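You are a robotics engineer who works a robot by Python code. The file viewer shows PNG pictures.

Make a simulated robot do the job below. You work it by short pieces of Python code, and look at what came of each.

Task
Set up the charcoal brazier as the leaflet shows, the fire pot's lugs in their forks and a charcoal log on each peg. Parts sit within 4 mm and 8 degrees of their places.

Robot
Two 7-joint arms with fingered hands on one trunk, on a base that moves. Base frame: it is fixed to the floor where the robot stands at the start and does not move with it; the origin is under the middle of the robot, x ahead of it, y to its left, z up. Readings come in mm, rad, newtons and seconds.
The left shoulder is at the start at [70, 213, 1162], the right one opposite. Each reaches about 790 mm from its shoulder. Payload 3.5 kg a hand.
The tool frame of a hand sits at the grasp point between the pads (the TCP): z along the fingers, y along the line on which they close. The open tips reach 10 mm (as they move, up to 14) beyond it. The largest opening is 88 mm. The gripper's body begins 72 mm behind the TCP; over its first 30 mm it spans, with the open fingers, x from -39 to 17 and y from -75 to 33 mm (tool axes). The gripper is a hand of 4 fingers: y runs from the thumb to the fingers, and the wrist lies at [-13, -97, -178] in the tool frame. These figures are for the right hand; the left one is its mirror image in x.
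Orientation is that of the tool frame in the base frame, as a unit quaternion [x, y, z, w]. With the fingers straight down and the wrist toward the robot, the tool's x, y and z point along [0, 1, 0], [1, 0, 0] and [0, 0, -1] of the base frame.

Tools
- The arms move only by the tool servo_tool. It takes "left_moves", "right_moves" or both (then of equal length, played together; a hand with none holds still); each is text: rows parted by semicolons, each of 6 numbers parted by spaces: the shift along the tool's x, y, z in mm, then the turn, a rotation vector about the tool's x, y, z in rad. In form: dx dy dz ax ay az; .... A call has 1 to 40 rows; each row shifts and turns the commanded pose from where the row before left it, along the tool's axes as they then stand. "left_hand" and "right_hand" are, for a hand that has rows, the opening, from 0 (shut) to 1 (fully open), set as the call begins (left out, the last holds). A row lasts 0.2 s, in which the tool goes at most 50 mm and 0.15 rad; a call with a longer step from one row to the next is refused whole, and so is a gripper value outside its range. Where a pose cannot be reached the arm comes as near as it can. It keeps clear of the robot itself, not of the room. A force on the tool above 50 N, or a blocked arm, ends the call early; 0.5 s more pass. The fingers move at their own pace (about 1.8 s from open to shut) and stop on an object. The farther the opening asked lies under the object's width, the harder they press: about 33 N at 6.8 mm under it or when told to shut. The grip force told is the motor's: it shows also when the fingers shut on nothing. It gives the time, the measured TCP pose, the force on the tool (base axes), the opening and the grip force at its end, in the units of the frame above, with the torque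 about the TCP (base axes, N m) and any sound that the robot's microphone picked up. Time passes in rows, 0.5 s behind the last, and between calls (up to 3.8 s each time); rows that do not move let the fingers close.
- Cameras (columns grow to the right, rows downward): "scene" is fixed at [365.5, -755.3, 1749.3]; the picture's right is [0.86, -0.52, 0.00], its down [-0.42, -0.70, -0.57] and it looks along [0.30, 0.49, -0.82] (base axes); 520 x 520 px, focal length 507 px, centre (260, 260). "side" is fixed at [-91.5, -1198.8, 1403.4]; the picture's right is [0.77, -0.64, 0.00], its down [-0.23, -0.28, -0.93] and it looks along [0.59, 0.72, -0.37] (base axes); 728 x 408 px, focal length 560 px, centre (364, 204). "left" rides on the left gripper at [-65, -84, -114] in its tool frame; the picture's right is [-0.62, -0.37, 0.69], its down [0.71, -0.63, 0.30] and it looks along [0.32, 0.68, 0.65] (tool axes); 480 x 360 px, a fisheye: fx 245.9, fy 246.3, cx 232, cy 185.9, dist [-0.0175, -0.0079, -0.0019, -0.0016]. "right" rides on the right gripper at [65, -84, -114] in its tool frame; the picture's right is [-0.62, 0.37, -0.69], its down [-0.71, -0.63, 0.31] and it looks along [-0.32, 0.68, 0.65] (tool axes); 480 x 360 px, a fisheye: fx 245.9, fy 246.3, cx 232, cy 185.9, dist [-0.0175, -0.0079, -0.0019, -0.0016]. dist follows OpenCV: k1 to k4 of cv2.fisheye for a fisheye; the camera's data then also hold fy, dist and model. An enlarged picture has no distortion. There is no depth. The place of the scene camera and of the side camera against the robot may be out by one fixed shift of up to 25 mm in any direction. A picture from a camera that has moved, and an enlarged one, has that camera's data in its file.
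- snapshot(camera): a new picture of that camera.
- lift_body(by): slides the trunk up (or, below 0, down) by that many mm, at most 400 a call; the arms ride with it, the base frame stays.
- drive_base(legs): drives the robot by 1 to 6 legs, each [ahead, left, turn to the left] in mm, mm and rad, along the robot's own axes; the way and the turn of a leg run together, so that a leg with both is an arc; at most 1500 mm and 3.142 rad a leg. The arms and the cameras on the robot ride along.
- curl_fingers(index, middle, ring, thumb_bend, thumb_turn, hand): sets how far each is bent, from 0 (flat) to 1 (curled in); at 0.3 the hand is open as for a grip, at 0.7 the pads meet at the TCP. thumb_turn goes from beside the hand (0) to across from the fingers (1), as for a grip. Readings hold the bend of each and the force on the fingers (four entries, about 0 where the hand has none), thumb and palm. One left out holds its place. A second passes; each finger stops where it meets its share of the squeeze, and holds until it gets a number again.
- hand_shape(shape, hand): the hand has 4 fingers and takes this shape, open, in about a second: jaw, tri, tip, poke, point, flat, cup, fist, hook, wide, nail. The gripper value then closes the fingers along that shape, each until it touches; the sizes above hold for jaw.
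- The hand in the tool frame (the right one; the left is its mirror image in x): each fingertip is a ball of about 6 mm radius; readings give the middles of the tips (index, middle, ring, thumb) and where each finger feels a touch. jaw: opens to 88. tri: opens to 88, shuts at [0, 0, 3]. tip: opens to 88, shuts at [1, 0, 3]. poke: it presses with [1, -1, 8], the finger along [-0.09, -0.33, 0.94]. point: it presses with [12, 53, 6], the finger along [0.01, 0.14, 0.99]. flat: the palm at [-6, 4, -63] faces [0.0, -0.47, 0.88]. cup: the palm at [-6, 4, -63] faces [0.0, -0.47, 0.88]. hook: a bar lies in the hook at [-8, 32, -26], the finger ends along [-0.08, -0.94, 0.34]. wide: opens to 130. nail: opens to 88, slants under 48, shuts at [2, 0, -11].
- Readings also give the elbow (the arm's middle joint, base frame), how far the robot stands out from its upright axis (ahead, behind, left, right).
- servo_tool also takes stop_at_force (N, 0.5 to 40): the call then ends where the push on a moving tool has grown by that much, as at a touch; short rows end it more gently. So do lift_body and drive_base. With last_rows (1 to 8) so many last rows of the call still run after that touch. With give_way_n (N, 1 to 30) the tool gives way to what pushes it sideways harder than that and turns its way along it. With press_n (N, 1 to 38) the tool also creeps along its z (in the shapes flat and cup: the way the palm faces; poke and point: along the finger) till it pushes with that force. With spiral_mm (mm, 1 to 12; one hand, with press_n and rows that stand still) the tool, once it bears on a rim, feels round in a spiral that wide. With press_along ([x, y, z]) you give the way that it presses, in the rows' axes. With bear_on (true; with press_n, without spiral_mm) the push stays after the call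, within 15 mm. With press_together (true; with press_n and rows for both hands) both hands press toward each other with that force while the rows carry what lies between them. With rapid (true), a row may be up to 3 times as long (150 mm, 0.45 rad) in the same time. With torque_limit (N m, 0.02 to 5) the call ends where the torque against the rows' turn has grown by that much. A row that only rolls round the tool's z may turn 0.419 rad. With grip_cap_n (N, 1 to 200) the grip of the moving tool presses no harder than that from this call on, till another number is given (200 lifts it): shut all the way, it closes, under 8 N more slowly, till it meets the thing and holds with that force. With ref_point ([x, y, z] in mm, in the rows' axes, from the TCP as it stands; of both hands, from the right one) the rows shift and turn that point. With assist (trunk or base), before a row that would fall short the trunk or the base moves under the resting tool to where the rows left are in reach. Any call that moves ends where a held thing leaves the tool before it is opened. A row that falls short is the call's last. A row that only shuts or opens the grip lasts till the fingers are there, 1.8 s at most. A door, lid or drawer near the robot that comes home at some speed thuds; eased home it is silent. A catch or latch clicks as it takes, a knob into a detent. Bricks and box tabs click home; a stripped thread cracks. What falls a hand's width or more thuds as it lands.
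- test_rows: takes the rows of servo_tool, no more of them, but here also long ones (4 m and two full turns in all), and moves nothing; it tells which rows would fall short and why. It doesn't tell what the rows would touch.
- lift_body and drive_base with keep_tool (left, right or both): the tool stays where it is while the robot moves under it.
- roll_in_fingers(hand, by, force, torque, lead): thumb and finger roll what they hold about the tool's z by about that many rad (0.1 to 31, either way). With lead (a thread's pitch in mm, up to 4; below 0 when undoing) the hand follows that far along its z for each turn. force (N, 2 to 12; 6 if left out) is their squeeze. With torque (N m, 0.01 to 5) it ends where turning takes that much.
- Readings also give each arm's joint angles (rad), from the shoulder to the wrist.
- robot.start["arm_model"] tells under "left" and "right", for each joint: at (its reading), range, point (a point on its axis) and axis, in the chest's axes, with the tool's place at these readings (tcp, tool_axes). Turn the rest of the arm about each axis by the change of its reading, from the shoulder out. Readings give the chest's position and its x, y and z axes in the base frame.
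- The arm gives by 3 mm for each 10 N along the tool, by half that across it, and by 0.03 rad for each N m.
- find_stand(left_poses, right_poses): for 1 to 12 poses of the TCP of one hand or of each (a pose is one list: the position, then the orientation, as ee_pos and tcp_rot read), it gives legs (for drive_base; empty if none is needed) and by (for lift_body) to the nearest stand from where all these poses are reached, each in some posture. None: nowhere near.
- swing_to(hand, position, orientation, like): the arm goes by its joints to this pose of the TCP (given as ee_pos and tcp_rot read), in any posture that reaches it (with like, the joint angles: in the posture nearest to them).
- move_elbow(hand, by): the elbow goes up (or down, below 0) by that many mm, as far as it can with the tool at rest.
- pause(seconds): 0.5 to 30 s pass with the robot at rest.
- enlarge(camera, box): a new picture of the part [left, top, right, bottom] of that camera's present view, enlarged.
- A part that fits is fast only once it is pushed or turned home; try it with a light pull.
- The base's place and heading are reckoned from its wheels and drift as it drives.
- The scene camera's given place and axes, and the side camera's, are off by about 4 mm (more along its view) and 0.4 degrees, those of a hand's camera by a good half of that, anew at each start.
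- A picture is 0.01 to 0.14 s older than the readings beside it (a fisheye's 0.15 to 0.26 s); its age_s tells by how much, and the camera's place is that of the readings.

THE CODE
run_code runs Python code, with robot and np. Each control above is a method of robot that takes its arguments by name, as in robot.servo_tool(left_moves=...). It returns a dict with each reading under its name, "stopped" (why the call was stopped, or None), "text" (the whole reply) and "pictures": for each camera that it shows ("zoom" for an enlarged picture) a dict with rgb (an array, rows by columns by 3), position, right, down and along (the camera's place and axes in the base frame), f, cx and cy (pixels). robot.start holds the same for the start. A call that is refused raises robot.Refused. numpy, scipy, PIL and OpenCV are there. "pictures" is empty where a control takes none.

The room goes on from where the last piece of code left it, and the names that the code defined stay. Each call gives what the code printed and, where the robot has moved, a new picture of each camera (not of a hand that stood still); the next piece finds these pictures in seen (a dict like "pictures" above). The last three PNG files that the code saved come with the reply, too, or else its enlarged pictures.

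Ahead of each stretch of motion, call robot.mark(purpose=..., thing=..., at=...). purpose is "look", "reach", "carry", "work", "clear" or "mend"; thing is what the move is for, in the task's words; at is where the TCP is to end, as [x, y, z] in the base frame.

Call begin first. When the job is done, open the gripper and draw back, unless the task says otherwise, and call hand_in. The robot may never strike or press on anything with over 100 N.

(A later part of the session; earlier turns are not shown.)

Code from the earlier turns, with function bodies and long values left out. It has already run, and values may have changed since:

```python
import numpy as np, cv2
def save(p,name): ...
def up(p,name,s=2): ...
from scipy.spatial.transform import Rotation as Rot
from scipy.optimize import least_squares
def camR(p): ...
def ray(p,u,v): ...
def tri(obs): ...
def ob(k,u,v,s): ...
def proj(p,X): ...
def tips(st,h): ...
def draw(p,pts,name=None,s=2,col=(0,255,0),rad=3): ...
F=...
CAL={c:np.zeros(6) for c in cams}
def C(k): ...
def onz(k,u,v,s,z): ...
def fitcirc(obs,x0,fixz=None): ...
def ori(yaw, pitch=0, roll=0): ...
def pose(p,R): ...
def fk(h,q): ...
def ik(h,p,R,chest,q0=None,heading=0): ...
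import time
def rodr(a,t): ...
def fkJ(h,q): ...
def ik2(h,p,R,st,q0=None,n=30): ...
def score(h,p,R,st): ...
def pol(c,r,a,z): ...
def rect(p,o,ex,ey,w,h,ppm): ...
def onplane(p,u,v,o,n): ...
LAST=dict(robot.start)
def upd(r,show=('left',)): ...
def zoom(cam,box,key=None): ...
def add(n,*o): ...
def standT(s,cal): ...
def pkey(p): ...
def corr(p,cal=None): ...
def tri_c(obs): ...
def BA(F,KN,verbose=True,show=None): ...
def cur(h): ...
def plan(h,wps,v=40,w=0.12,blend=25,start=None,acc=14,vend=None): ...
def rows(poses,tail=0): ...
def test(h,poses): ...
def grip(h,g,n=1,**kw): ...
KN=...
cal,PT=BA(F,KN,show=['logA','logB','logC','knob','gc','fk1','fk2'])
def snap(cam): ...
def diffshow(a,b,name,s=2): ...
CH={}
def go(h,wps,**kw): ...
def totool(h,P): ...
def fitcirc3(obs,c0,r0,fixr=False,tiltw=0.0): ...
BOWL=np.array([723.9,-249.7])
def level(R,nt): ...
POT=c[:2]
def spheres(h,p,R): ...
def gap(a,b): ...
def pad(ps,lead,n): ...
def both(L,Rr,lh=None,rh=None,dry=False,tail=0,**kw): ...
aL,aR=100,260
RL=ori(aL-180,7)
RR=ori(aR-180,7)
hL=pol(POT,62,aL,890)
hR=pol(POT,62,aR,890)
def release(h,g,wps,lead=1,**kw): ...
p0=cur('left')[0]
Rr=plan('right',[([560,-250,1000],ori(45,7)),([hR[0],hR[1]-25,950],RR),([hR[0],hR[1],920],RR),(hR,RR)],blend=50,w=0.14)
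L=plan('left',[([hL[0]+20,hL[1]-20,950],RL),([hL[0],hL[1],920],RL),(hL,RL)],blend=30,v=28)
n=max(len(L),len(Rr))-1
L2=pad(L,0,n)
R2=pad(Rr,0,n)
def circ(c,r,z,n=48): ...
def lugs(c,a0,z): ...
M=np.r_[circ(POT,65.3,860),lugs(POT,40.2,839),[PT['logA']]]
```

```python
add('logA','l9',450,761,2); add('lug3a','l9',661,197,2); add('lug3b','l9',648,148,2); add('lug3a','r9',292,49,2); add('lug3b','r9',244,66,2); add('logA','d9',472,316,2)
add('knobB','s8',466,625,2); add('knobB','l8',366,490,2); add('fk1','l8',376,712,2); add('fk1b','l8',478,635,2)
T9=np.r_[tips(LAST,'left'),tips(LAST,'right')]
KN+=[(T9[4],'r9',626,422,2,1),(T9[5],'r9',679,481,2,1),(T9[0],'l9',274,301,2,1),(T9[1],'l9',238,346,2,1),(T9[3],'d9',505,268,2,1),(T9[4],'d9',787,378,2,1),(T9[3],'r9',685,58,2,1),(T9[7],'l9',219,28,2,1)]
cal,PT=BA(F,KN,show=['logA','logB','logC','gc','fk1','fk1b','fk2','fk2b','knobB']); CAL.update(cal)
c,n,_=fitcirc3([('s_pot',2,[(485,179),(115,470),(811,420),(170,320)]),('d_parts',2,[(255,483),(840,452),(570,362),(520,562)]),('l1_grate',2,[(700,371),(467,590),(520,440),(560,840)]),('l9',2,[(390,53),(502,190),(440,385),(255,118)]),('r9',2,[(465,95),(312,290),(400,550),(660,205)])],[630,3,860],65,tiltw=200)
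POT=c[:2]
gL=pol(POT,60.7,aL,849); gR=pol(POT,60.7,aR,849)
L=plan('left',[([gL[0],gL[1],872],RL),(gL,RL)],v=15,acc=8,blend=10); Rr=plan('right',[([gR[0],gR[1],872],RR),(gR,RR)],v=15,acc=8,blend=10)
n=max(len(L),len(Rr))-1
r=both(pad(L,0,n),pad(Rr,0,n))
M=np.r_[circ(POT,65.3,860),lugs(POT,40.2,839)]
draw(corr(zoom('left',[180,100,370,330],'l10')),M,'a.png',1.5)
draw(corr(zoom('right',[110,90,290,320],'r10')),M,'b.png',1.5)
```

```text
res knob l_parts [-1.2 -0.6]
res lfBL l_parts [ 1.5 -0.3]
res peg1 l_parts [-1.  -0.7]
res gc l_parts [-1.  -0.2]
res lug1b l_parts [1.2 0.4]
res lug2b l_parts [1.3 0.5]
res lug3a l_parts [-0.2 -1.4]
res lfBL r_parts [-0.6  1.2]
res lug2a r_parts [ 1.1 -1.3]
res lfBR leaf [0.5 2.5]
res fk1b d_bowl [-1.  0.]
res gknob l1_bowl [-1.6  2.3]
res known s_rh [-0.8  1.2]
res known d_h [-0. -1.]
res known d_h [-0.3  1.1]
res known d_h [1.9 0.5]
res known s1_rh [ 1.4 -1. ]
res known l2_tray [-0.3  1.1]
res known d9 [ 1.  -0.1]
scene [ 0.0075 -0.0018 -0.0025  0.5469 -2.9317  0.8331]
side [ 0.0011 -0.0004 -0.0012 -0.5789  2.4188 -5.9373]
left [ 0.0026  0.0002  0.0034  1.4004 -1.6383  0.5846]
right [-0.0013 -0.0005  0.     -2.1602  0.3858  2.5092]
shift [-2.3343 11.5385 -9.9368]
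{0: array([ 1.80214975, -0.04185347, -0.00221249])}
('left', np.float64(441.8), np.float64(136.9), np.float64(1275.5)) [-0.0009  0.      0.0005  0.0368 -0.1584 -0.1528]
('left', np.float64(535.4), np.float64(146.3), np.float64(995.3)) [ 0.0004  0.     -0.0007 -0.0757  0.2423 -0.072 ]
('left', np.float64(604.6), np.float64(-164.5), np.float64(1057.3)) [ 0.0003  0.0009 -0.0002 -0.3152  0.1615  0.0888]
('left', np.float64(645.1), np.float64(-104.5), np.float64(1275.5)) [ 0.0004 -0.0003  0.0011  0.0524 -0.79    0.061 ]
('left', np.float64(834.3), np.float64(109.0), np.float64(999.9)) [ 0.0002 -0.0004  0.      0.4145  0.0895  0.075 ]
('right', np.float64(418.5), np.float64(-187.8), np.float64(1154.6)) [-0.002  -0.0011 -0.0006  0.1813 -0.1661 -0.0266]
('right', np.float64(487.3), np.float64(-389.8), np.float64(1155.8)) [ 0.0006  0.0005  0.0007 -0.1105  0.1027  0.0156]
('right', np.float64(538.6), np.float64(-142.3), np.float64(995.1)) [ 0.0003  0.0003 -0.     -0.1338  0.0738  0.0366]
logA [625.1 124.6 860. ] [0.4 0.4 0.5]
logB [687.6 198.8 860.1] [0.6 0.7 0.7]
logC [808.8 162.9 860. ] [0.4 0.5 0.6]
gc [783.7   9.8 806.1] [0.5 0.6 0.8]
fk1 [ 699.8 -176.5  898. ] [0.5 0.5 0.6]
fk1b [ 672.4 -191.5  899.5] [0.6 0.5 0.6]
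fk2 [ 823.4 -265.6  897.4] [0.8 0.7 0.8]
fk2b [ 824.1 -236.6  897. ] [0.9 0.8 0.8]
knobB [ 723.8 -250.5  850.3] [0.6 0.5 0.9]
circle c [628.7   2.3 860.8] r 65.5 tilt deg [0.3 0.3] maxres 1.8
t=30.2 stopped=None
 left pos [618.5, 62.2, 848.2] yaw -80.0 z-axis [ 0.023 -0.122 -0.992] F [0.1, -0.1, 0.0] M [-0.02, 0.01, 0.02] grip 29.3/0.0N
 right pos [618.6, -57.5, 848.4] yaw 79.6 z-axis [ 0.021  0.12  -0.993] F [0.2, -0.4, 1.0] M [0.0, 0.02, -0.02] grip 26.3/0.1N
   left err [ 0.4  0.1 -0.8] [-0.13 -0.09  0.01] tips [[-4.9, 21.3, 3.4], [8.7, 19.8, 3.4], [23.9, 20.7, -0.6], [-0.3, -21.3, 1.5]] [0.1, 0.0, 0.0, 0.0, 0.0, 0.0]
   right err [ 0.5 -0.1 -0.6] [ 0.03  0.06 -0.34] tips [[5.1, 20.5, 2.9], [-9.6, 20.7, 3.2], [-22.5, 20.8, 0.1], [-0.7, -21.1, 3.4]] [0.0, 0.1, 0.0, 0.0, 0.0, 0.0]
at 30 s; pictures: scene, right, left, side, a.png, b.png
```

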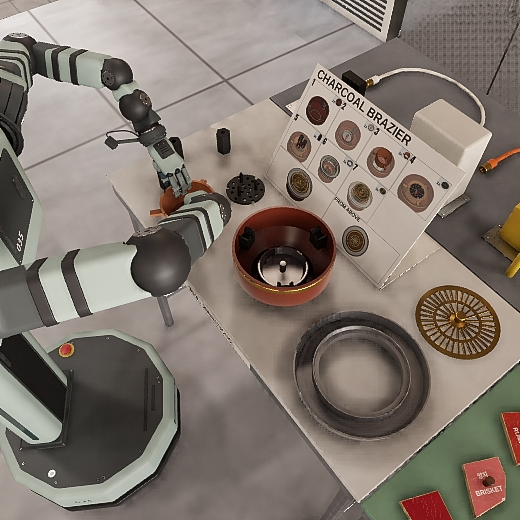

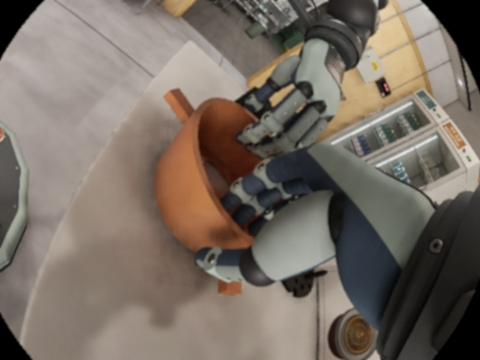

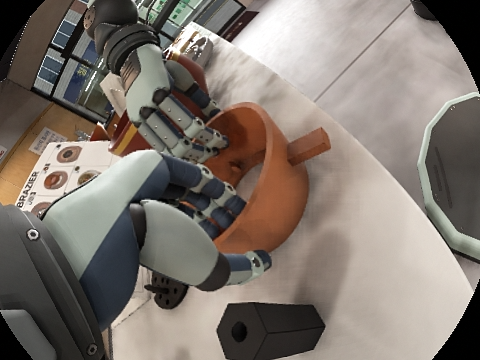

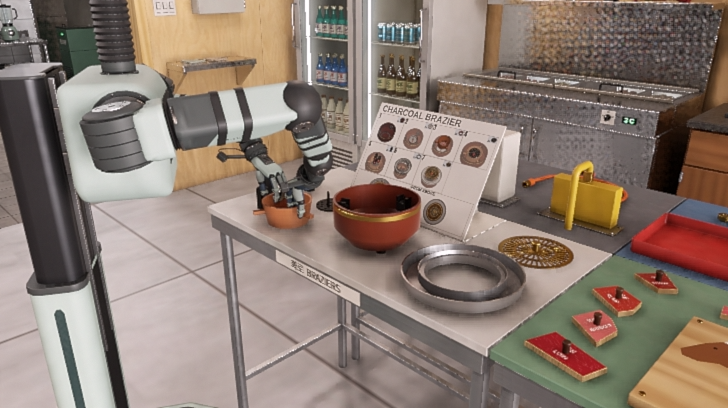

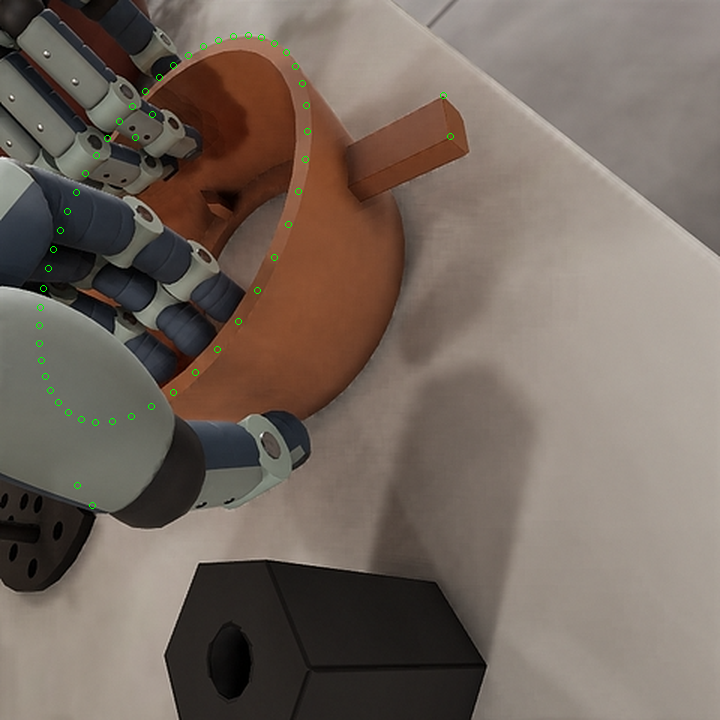

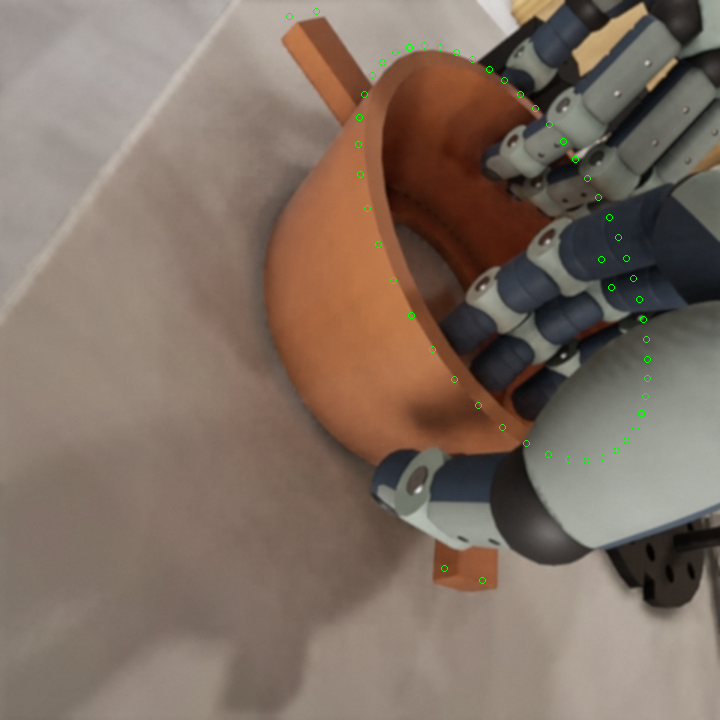

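```python
robot.mark(purpose='reach',thing='fire pot',at=cur('left')[0].tolist())
r=both([cur('left')]*2,[cur('right')]*2,lh=0.0,rh=0.0,grip_cap_n=16)
def objpath(o0,wps,**kw):
    ps=plan('left',wps,start=o0,**kw); out=[]
    for h in ('left','right'):
        p,R=cur(h); lp=o0[1].inv().apply(p-o0[0]); lR=o0[1].inv()*R
        out.append([(q+Q.apply(lp),Q*lR) for q,Q in ps])
    return out
def Rz(a): return Rot.from_euler('z',a,degrees=True)
print('bowl inner',fitcirc([('s_bowl',2,[(510,106),(83,450),(943,450),(520,798)]),('d_bowl',2,[(263,200),(1133,212),(720,357)]),('r_bowl',3,[(405,540),(900,1140)]),('l1_bowl',2,[(450,278),(771,495),(17,560),(350,790)])],[700,-200,900,110]))
M=np.r_[circ(POT,65.3,860),lugs(POT,40.2,839)]
draw(corr(zoom('left',[180,100,370,330],'l11')),M,'a.png',1.5)
draw(corr(zoom('right',[110,90,290,320],'r11')),M,'b.png',1.5)
draw(corr(zoom('side',[245,160,325,232],'d11')),M,'c.png',1.5)
```

```text
t=31.9 stopped=None
 left pos [618.4, 61.7, 849.4] yaw -80.0 z-axis [ 0.023 -0.124 -0.992] F [0.3, -2.4, 0.3] M [-0.01, -0.01, -0.04] grip 0.0/16.0N
 right pos [618.9, -56.1, 848.5] yaw 79.9 z-axis [ 0.023  0.118 -0.993] F [-0.3, 2.3, -0.3] M [-0.01, -0.05, 0.03] grip 0.2/15.5N
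   left err [-0.1 -0.5  1.2] [-0.11 -0.01 -0.  ] tips [[-5.2, 5.6, 3.5], [9.6, 6.9, 3.8], [23.4, 12.2, -0.5], [-0.7, -6.7, 2.4]] [7.9, 4.3, 1.1, 0.0, 10.8, 0.0]
   right err [0.3 1.4 0.1] [-0.13 -0.12  0.22] tips [[6.8, 5.8, 2.9], [-7.2, 6.3, 3.7], [-22.8, 10.2, -0.3], [0.7, -7.0, 3.2]] [9.3, 3.7, 4.0, 0.0, 15.5, 0.0]
bowl inner (array([ 723.3, -250.4,  915.6,   99.7]), np.float64(0.7))
at 32 s; pictures: scene, right, left, side, a.png, b.png, c.png
```

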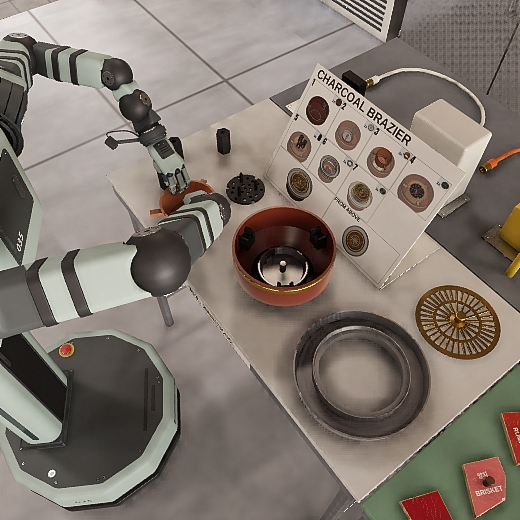

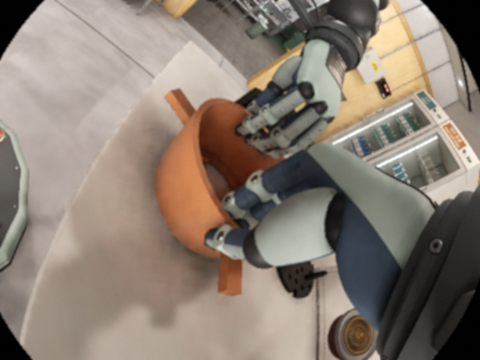

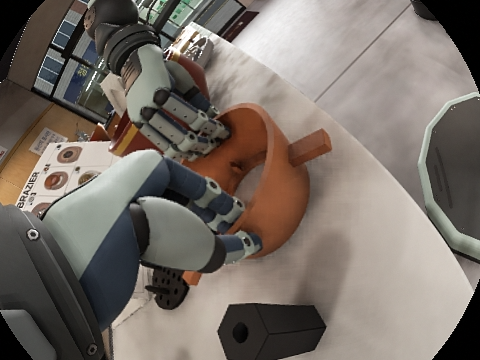

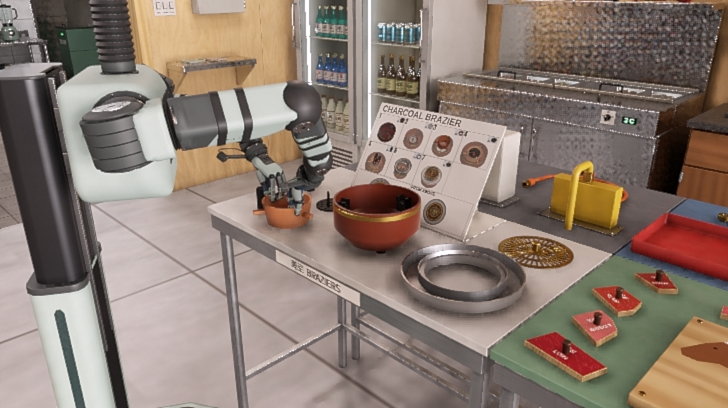

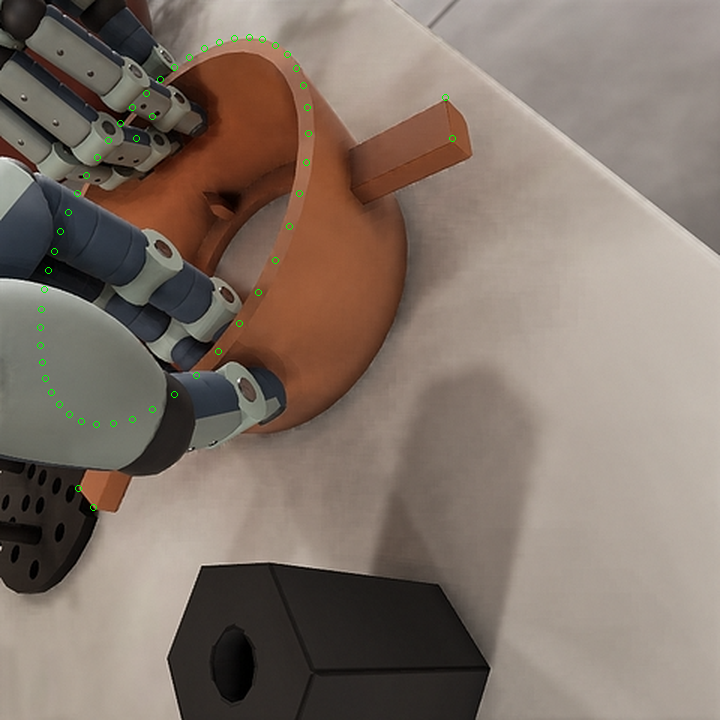

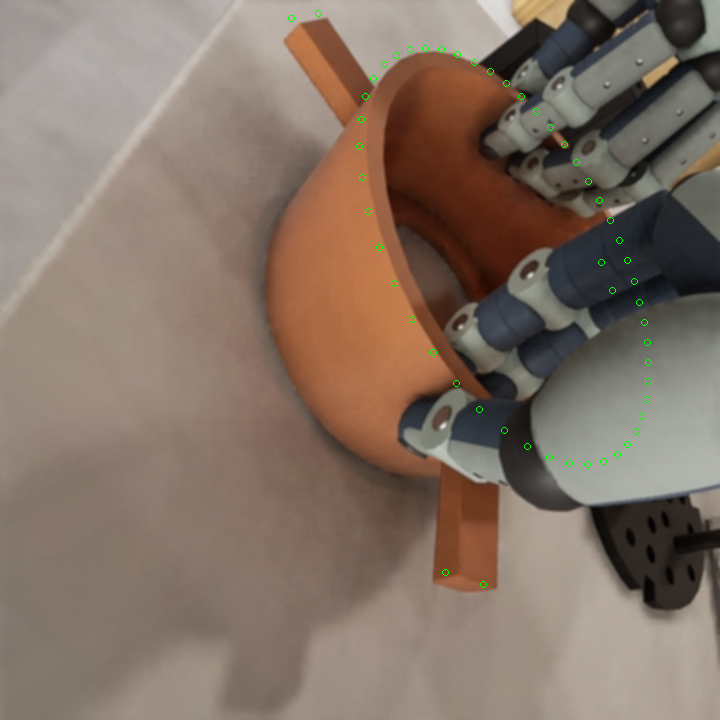

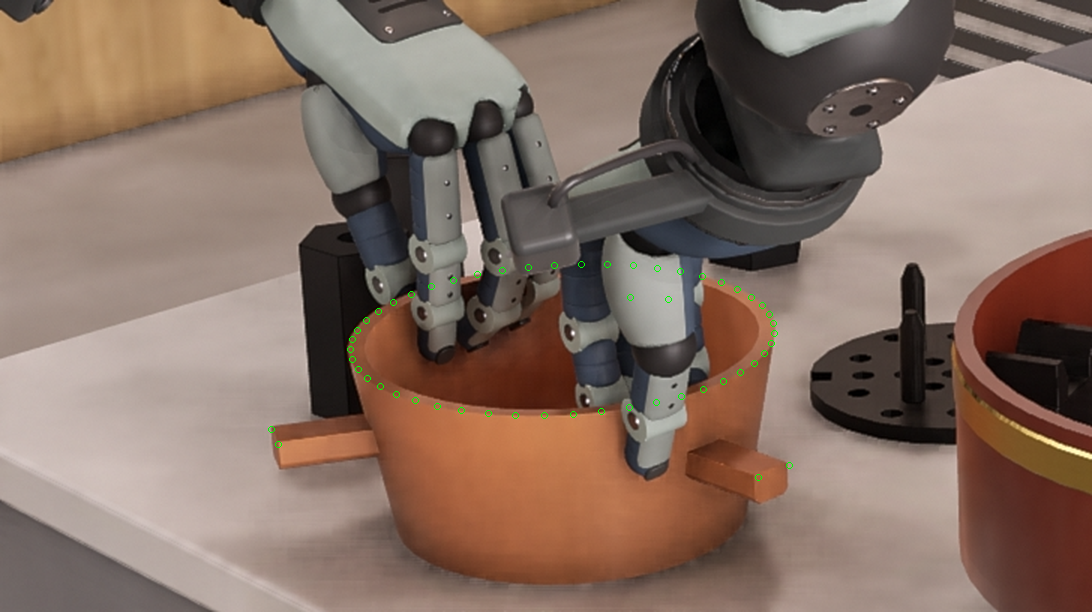

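```python
import re,ast
def ttips(h,row):
    t=robot.test_rows(**{h+'_moves':row})['text']
    m=re.search(h+r' fingertips at the last pose.*?: (\[\[.*\]\])',t)
    return (np.array(ast.literal_eval(m.group(1))) if m else None),t
for h in ('left','right'):
    for row in ['0 0 0 0 0 0','0 0 -150 0 0 0','1000 0 0 0 0 0']:
        P,t=ttips(h,row); d=np.array(row.split()[:3],float)
        print(h,row,None if P is None else (P-(tips(LAST,h)+cur(h)[1].apply(d))).mean(0).round(1), t[:150].replace('\n',' | '))
```

```text
left 0 0 0 0 0 0 [-0.1  1.8 -0.9] every row is in reach | left fingertips at the last pose, as now bent (base frame): [[614.0, 57.0, 845.0], [629.0, 58.0, 846.0], [643.0, 55.0, 850.0], [
left 0 0 -150 0 0 0 [-0.7  1.4 -0.7] every row is in reach | left fingertips at the last pose, as now bent (base frame): [[610.0, 75.0, 994.0], [625.0, 76.0, 995.0], [639.0, 74.0, 999.0], [
left 1000 0 0 0 0 0 [ 0.6 -3.   2.6] left hand would fall short: row 1 (row 1: the arm is stretched; short by 699.0 mm and 0.0 rad; no clear posture reaches the last pose from here; with 
right 0 0 0 0 0 0 [-0.7 -0.9  0.1] every row is in reach | right fingertips at the last pose, as now bent (base frame): [[613.0, -50.0, 846.0], [627.0, -52.0, 846.0], [642.0, -51.0, 850.0
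right 0 0 -150 0 0 0 [-1.3 -0.9  0.2] every row is in reach | right fingertips at the last pose, as now bent (base frame): [[609.0, -67.0, 995.0], [623.0, -70.0, 995.0], [638.0, -69.0, 999.0
right 1000 0 0 0 0 0 [-0.2 -0.4 -4.5] right hand would fall short: row 1 (row 1: the arm would meet the robot's body; short by 727.0 mm and 0.0 rad; no clear posture reaches the last pose
at 32 s; pictures: scene, side
```

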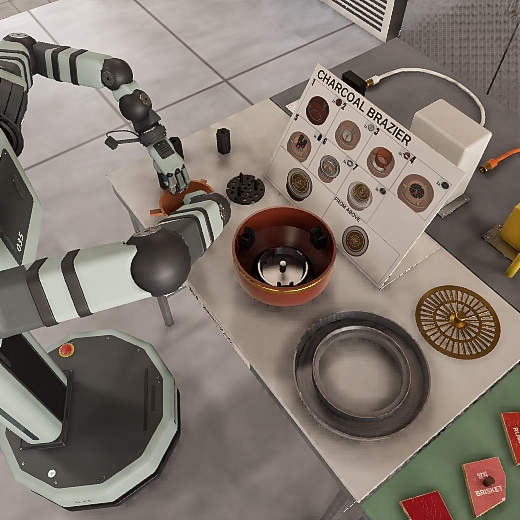

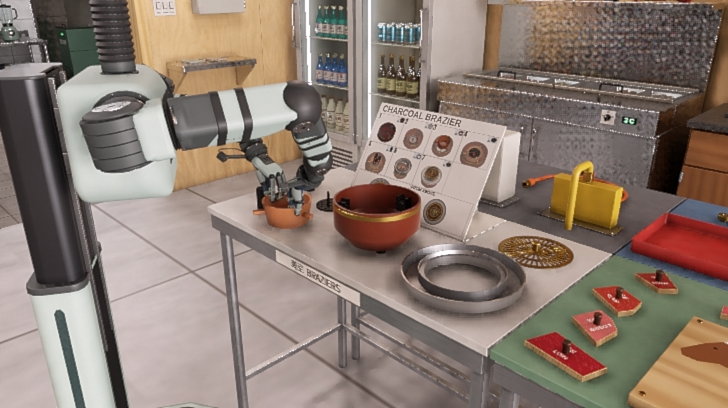

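```python
def cmd(h):
    t0=time.time()
    P0=ttips(h,'0 0 0 0 0 0')[0]; X=(ttips(h,'1000 0 0 0 0 0')[0]-P0).mean(0); Y=(ttips(h,'0 1000 0 0 0 0')[0]-P0).mean(0)
    R=Rot.align_vectors([X,Y],[[1,0,0],[0,1,0]])[0]
    p=(P0-R.apply(np.array(LAST[h+'_fingertips']))).mean(0)
    print('  meas-cmd',h,(cur(h)[0]-p).round(1),np.degrees((cur(h)[1]*R.inv()).as_rotvec()).round(2),'%.1fs'%(time.time()-t0))
    return p,R
def objpath(o0,wps,cs,**kw):
    ps=plan('left',wps,start=o0,**kw); out=[]
    for p,R in cs:
        lp=o0[1].inv().apply(p-o0[0]); lR=o0[1].inv()*R
        out.append([(q+Q.apply(lp),Q*lR) for q,Q in ps])
    return out
BOWL=np.array([723.4,-250.3])
cs=[cmd('left'),cmd('right')]
o0=(np.array([*POT,860.3]),Rz(0))
wps=[([POT[0],POT[1],915],Rz(0)),([POT[0]+18,POT[1]-45,992],Rz(-7)),([BOWL[0]-3,BOWL[1]+8,995],Rz(-40.5)),([*BOWL,975],Rz(-40.5)),([*BOWL,950],Rz(-40.5))]
L,Rr=objpath(o0,wps,cs,v=28,w=0.09,blend=25,acc=8)
both(L,Rr,dry=True)
```

```text
  meas-cmd left [ 0.1 -1.8  1. ] [-0.14  0.18  0.28] 1.3s
  meas-cmd right [ 0.7  0.9 -0.1] [0.01 0.27 0.04] 1.0s
19 rows; gaps [48, 48, 48, 48, 48, 48, 48, 48, 48, 48, 48, 48, 48, 48, 48, 48, 48, 48, 48, 48]
every row is in reach
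left fingertips at the last pose, as now bent (base frame): [[748.0, -199.0, 935.0], [760.0, -209.0, 935.0], [769.0, -219.0, 940.0], [759.0, -192.0, 936.0]]
right fingertips at the last pose, as now bent (base frame): [[678.0, -280.0, 936.0], [687.0, -291.0, 936.0], [699.0, -300.0, 939.0], [671.0, -292.0, 934.0]]
at 32 s; pictures: scene, side
```

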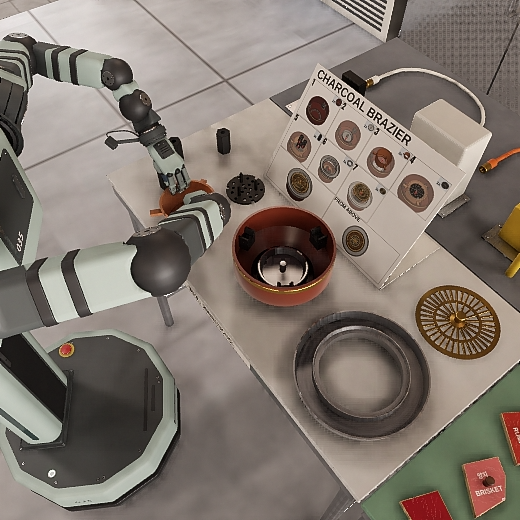

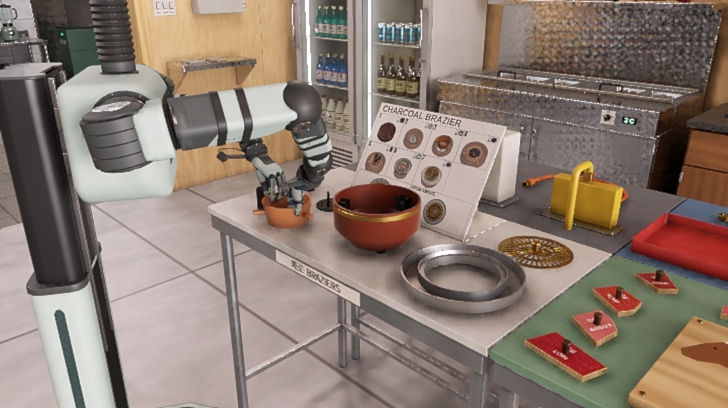

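```python
robot.mark(purpose='carry',thing='fire pot',at=pol(BOWL,60.7,aL-40.5,903).tolist())
o1=(np.array([POT[0]+10,POT[1]-25,975]),Rz(-4))
L,Rr=objpath(o0,[([POT[0],POT[1],915],Rz(0)),o1],cs,v=24,w=0.09,blend=25,acc=7)
r=both(L,Rr)
cs=[L[-1],Rr[-1]]
M=np.r_[circ(o1[0],65.3,o1[0][2]),lugs(o1[0],36.2,o1[0][2]-21.3)]
draw(corr(zoom('left',[180,100,370,330],'l12')),M,'a.png',1.5)
draw(corr(zoom('right',[110,90,290,320],'r12')),M,'b.png',1.5)
draw(corr(zoom('side',[245,115,335,190],'d12')),M,'c.png',1.5)
```

```text
t=34.3 stopped=None
 left pos [633.1, 38.7, 964.4] yaw -84.1 z-axis [ 0.013 -0.127 -0.992] F [-0.1, -3.0, -1.7] M [-0.05, 0.02, -0.01] grip 0.0/16.0N
 right pos [623.9, -80.9, 963.5] yaw 76.1 z-axis [ 0.032  0.115 -0.993] F [0.1, 2.5, -1.5] M [0.03, 0.04, 0.08] grip 0.2/15.9N
   left err [ 0.5 -0.4  1.3] [-0.22  0.27  0.13] tips [[-5.7, 4.6, 3.7], [9.8, 5.9, 4.3], [22.6, 10.9, 0.3], [-0.7, -6.7, 2.4]] [10.8, 5.0, 1.7, 0.0, 14.6, 0.0]
   right err [-0.2  0.3  0.2] [-0.07  0.16  0.23] tips [[6.5, 6.6, 3.7], [-7.2, 6.3, 3.7], [-22.8, 10.2, -0.3], [1.2, -5.7, 2.9]] [10.1, 4.1, 3.2, 0.1, 14.7, 0.0]
at 34 s; pictures: scene, right, left, side, a.png, b.png, c.png
```

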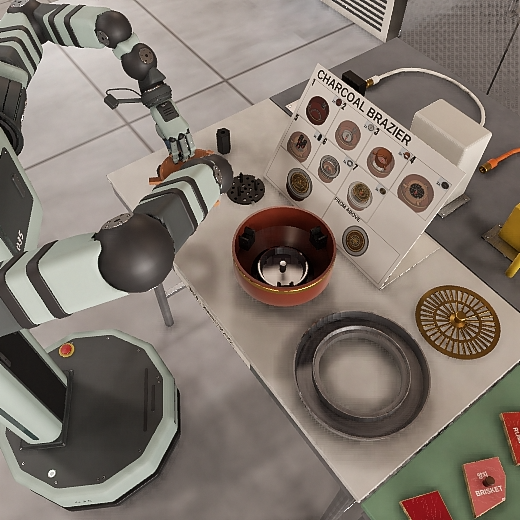

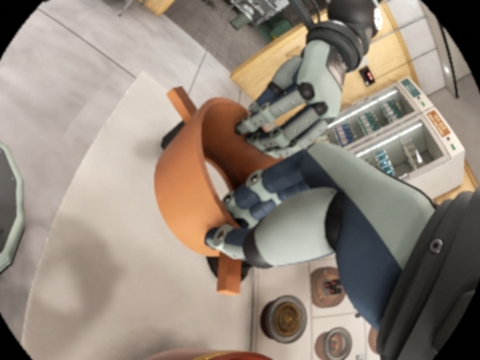

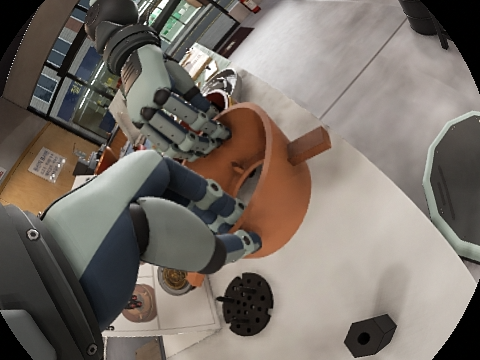

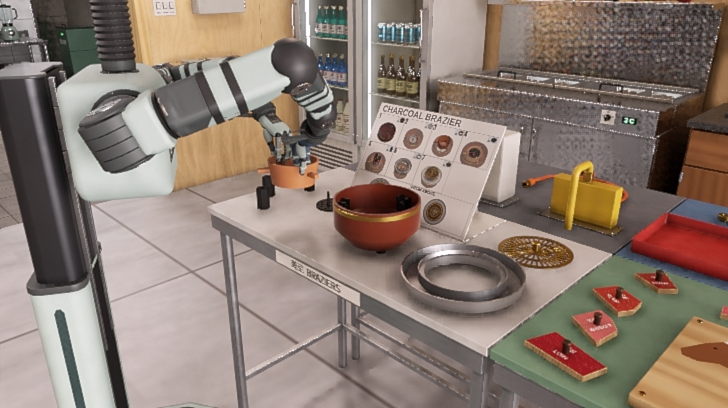

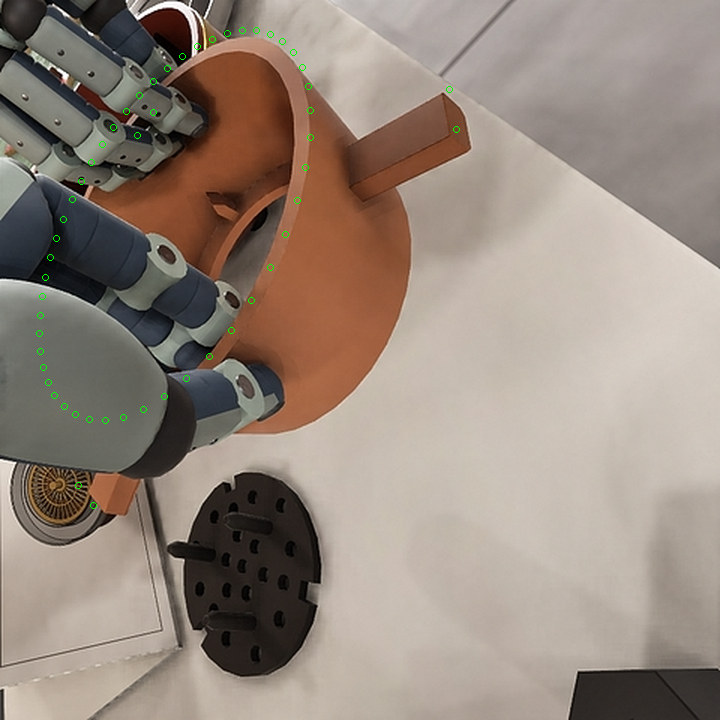

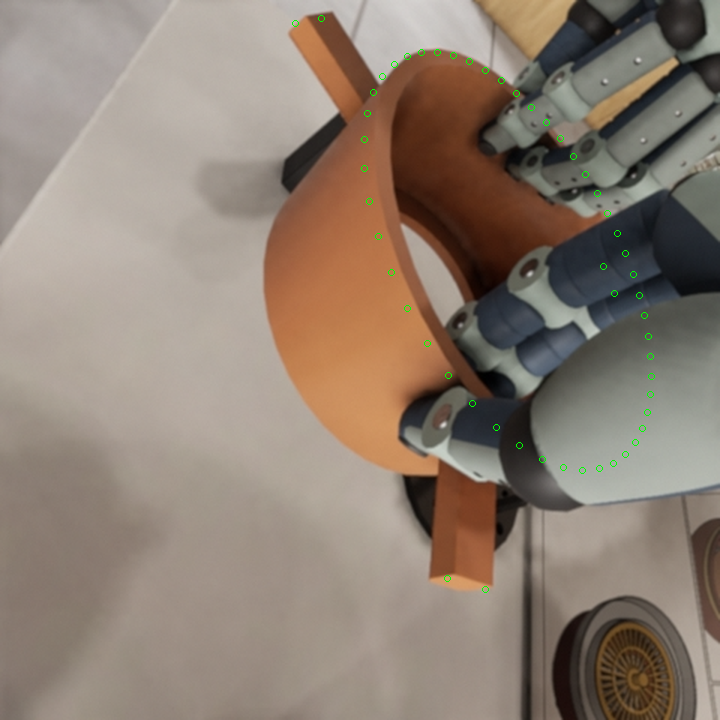

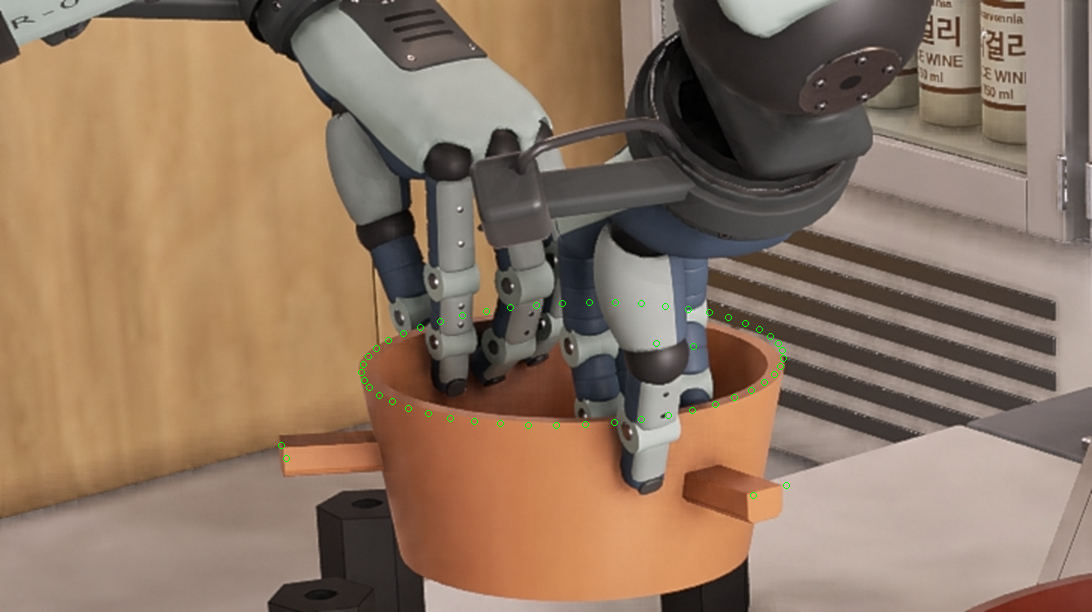

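```python
o2=(np.array([*BOWL,952]),Rz(-40.5))
L,Rr=objpath(o1,[([POT[0]+25,POT[1]-65,996],Rz(-10)),([BOWL[0]-3,BOWL[1]+8,996],Rz(-40.5)),([*BOWL,975],Rz(-40.5)),o2],cs,v=28,w=0.09,blend=22,acc=7)
r=both(L,Rr); cs=[L[-1],Rr[-1]]
M=np.r_[circ(BOWL,65.3,952),lugs(BOWL,-0.3,952-21.3)]
draw(corr(zoom('left',[170,90,390,340],'l13')),M,'a.png',2)
draw(corr(zoom('right',[100,70,310,330],'r13')),M,'b.png',2)
draw(corr(zoom('side',[325,160,430,240],'d13')),M,'c.png',2)
```

```text
t=37.9 stopped=None
 left pos [754.9, -198.7, 940.2] yaw -120.6 z-axis [-0.061 -0.11  -0.992] F [-1.7, -2.9, -1.9] M [-0.03, 0.04, 0.0] grip 0.0/16.3N
 right pos [677.2, -288.7, 939.1] yaw 39.5 z-axis [ 0.091  0.076 -0.993] F [1.6, 2.2, -1.7] M [0.03, 0.01, 0.05] grip 0.2/15.6N
   left err [-0.3 -1.7  0.1] [-0.    0.09  0.23] tips [[-6.6, 5.0, 3.8], [9.8, 5.9, 4.3], [21.4, 11.3, 0.0], [-0.7, -7.4, 3.2]] [12.5, 5.1, 0.9, 0.0, 15.5, 0.1]
   right err [ 0.3 -0.  -1.2] [0.22 0.35 0.15] tips [[6.3, 5.6, 3.1], [-7.2, 6.3, 3.7], [-22.8, 10.2, -0.3], [1.2, -5.7, 2.9]] [10.2, 4.0, 3.0, 0.1, 14.8, 0.1]
at 38 s; pictures: scene, right, left, side, a.png, b.png, c.png
```

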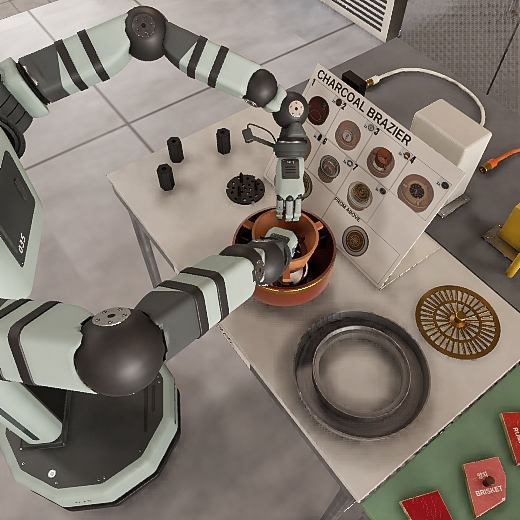

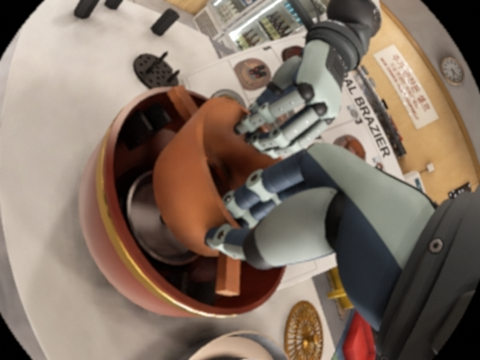

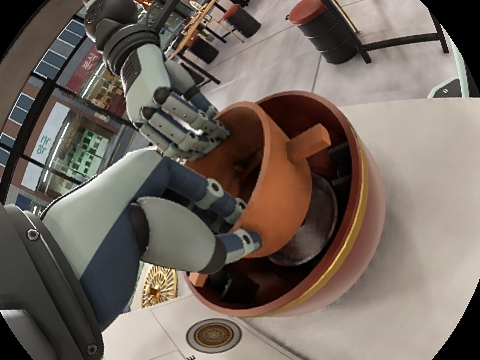

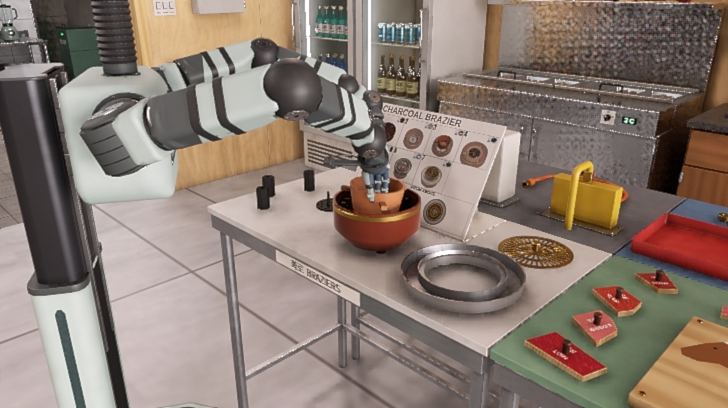

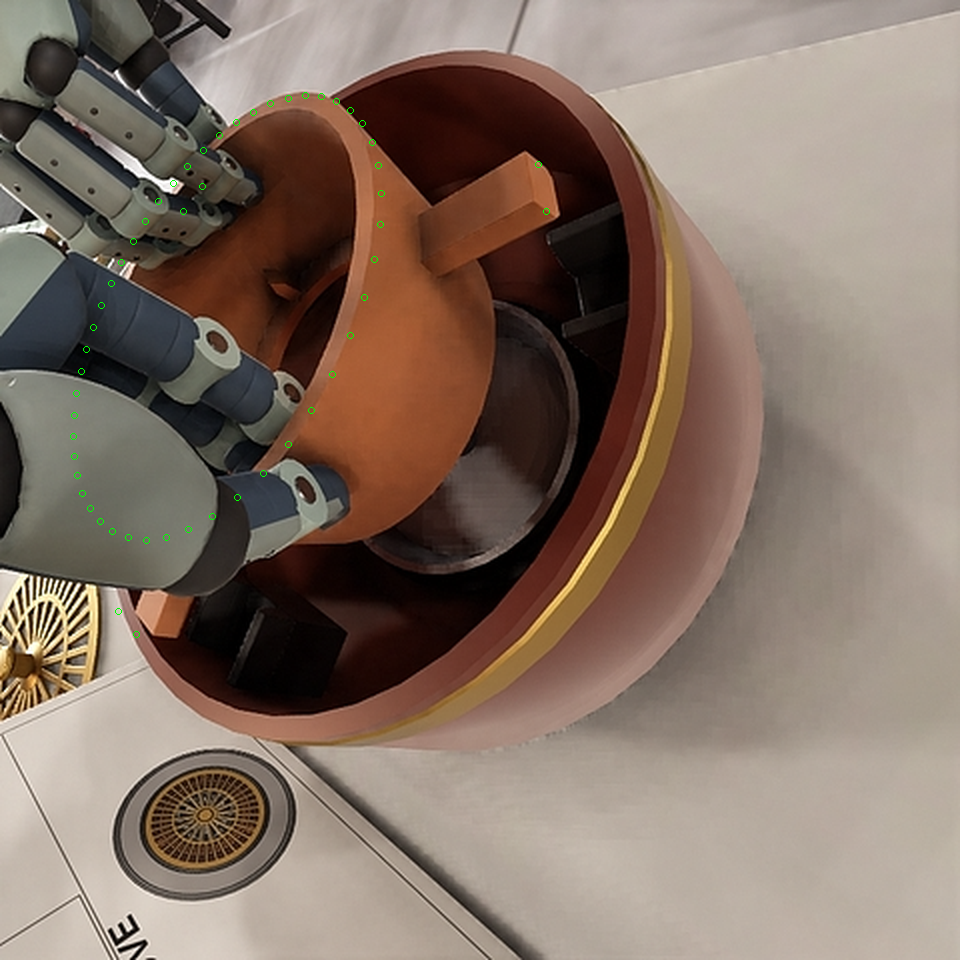

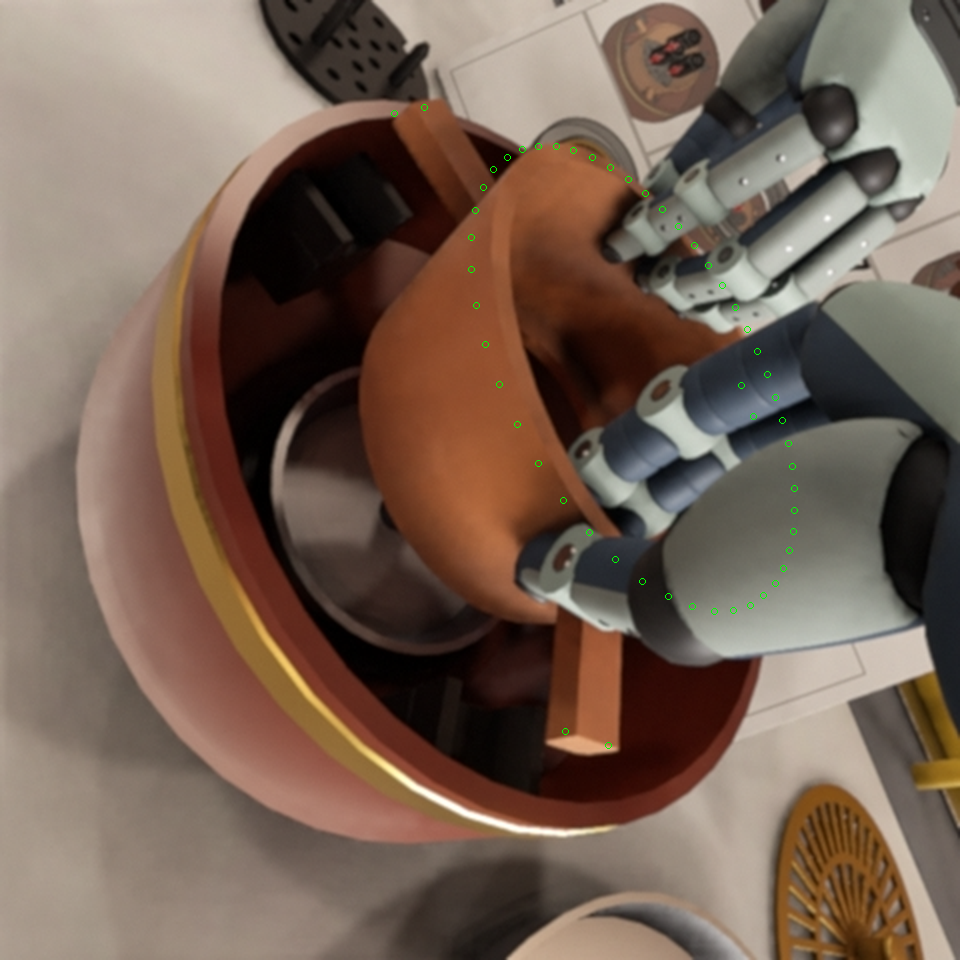

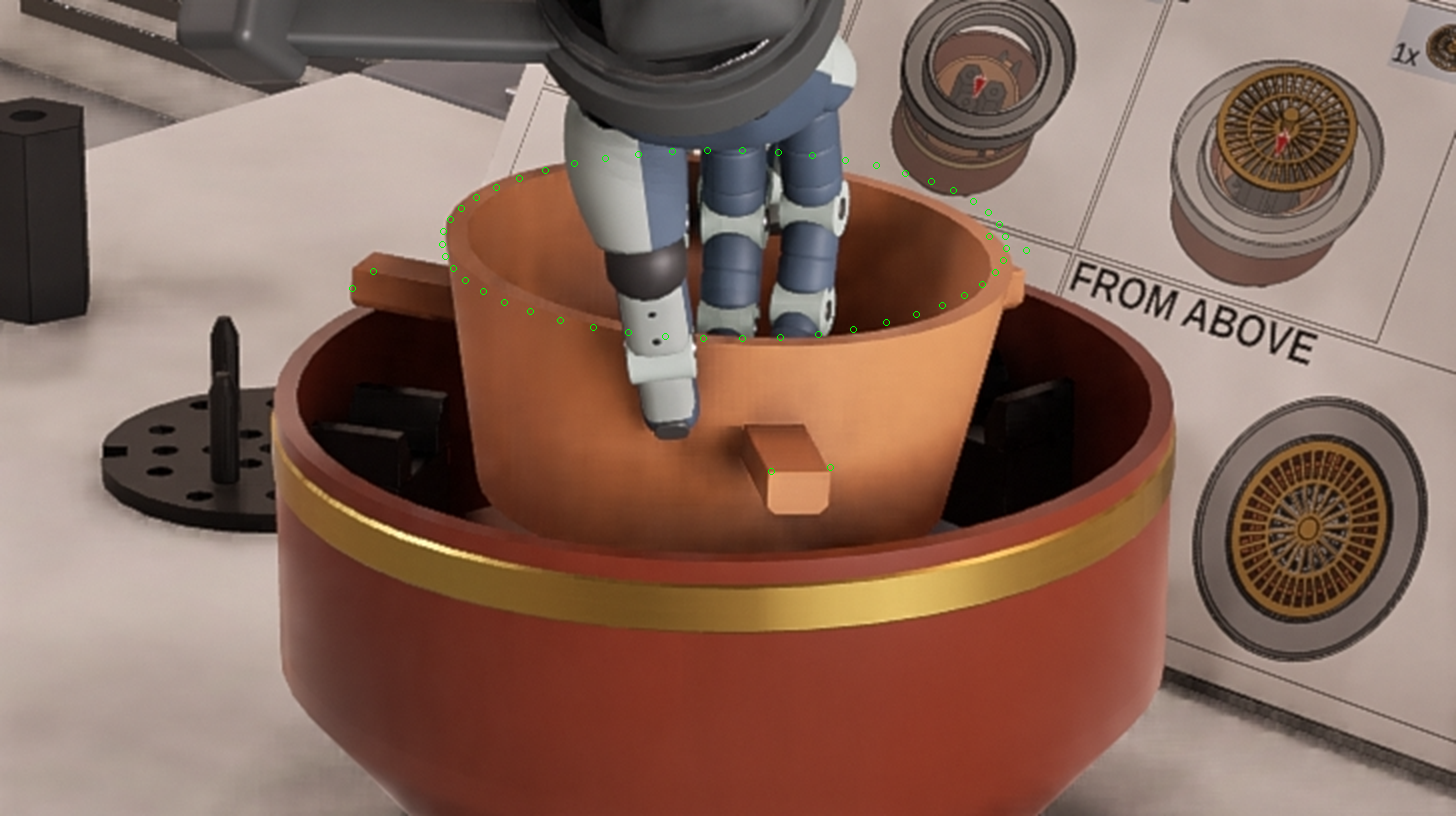

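```python
def fitpose(pts,circles,p0,R0_,verbose=True):
    """pts: (model point, key,u,v,s); circles: (radius, z, key, s, [(u,v)..]) in the object's frame"""
    cc={}
    def Ck(k):
        if k not in cc: cc[k]=C(k)
        return cc[k]
    th=np.linspace(0,2*np.pi,721)
    def res(x):
        R=Rot.from_rotvec(x[3:])*R0_; r=[]
        for m,k,u,v,s in pts:
            p=Ck(k); P=R.apply(m)+x[:3]; r+=list((proj(p,P)[0]-np.array([u,v])/s)*np.linalg.norm(P-p['position'])/p['f'])
        for rad,z,k,s,uv in circles:
            p=Ck(k); P=R.apply(np.c_[rad*np.cos(th),rad*np.sin(th),z+0*th])+x[:3]; q=proj(p,P)
            for u,v in uv:
                w=np.array([u,v])/s; i=min(np.argmin(np.linalg.norm(q-w,axis=1)),719); t=q[i+1]-q[i]; t/=np.linalg.norm(t); d=w-q[i]
                r.append((t[0]*d[1]-t[1]*d[0])*np.linalg.norm(P[i]-p['position'])/p['f'])
        return np.r_[r,x[3:]*1.0]
    s=least_squares(res,np.r_[p0,0,0,0],x_scale=[1,1,1,.01,.01,.01],loss='soft_l1',f_scale=0.7,diff_step=None)
    R=Rot.from_rotvec(s.x[3:])*R0_
    if verbose: print('pose',s.x[:3].round(1),'rot vs nominal (deg)',np.degrees(s.x[3:]).round(1),'res',s.fun[:-3].round(1))
    return s.x[:3],R
def lug(a,sg): return np.array(Rz(a).apply([91,6.6*sg,-21.3]))
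pts=[(lug(120,1),'l13',525,152,2),(lug(120,-1),'l13',536,200,2),(lug(120,-1),'r13',438,100,2),(lug(120,-1),'d13',373,253,2),(lug(120,1),'d13',352,268,2),
     (lug(240,-1),'d13',768,473,2),(lug(240,1),'d13',828,470,2),(lug(240,-1),'r13',578,738,2),(lug(240,1),'r13',619,748,2),(lug(0,1),'l13',152,636,2)]
cir=[(65.3,0,'l13',2,[(305,91),(374,200),(338,345)]),(65.3,0,'r13',2,[(492,240),(560,143),(548,450)]),(65.3,0,'d13',2,[(447,230),(1010,265),(760,347)])]
pp,pR=fitpose(pts,cir,o2[0],Rz(-0.3))
print('lug tips',[ (pR.apply(Rz(a).apply([84,0,-30]))+pp-pol(BOWL,84,a-0.3,885)).round(1) for a in (0,120,240)])
print('bowl now',fitcirc([('l13',2,[(470,65),(630,290),(500,630),(300,715),(150,650)]),('r13',2,[(360,120),(219,330),(340,630),(560,802),(740,710)]),('d13',2,[(298,395),(1151,405),(760,550)])],[720,-250,915,100]))
```

```text
pose [ 724.3 -251.2  951.9] rot vs nominal (deg) [ 1.6  3.4 -0.1] res [-0.  -0.1 -0.4  0.2 -0.9 -0.6  0.1  0.2  0.   0.3  0.6 -1.   0.5 -0.3 -2.4 -1.  -2.7 -0.2  0.1 -0.3  0.1  1.6  0.2 -0.6  0.2 -0.2  0.3 -0.4  2.4]
lug tips [array([-1. , -0.1, 31.9]), array([-0.6, -0.1, 41.5]), array([-0.9, -0. , 37.4])]
bowl now (array([ 724.7, -250.4,  916. ,  100.4]), np.float64(3.5))
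at 38 s; pictures: none, as the robot has not moved
```

```python
oA=(pp,pR); Rt=Rz(-0.3)
L,Rr=objpath(oA,[([*BOWL,932],Rt),([*BOWL,911],Rt)],cs,v=5,w=0.02,blend=4,acc=4)
r=both(L,Rr,stop_at_force=5)
M=np.r_[circ(BOWL,65.3,915),lugs(BOWL,-0.3,915-21.3)]
draw(corr(zoom('left',[170,50,400,320],'l14')),M,'a.png',2)
draw(corr(zoom('right',[90,50,310,330],'r14')),M,'b.png',2)
draw(corr(zoom('scene',[235,200,340,305],'s14')),M,'c.png',2)
```

```text
t=40.6 stopped=stopped in row 10 (right hand): the force on the tool changed by as much as was asked; the commanded pose now lies on the row's line, as far along as the tool got
 left pos [754.7, -197.9, 904.0] yaw -121.3 z-axis [-0.003 -0.138 -0.99 ] F [-2.0, -1.0, 2.8] M [0.01, 0.04, 0.01] grip 0.0/16.0N
 right pos [677.6, -287.3, 903.9] yaw 40.2 z-axis [ 0.159  0.044 -0.986] F [0.5, 2.8, 0.5] M [0.03, -0.05, 0.06] grip 0.1/16.0N
   left err [-0.2 -1.5  4.4] [-0.01  0.14 -0.1 ] tips [[-5.0, 3.9, 3.6], [8.7, 6.2, 2.6], [22.0, 10.0, 0.5], [0.4, -6.2, 2.5]] [14.0, 4.7, 0.5, 0.1, 17.0, 0.1]
   right err [0.8 0.9 6.2] [-0.01 -0.18  0.27] tips [[3.5, 5.0, 3.2], [-9.3, 6.0, 2.9], [-22.8, 10.2, -0.3], [0.2, -6.0, 2.5]] [10.2, 4.4, 3.4, 0.0, 15.1, 0.0]
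  > stopped in row 10 (right hand): the force on the tool changed by as much as was asked; the commanded pose now lies on the row's line, as far along as the tool got
at 41 s; pictures: scene, right, left, side, a.png, b.png, c.png
```

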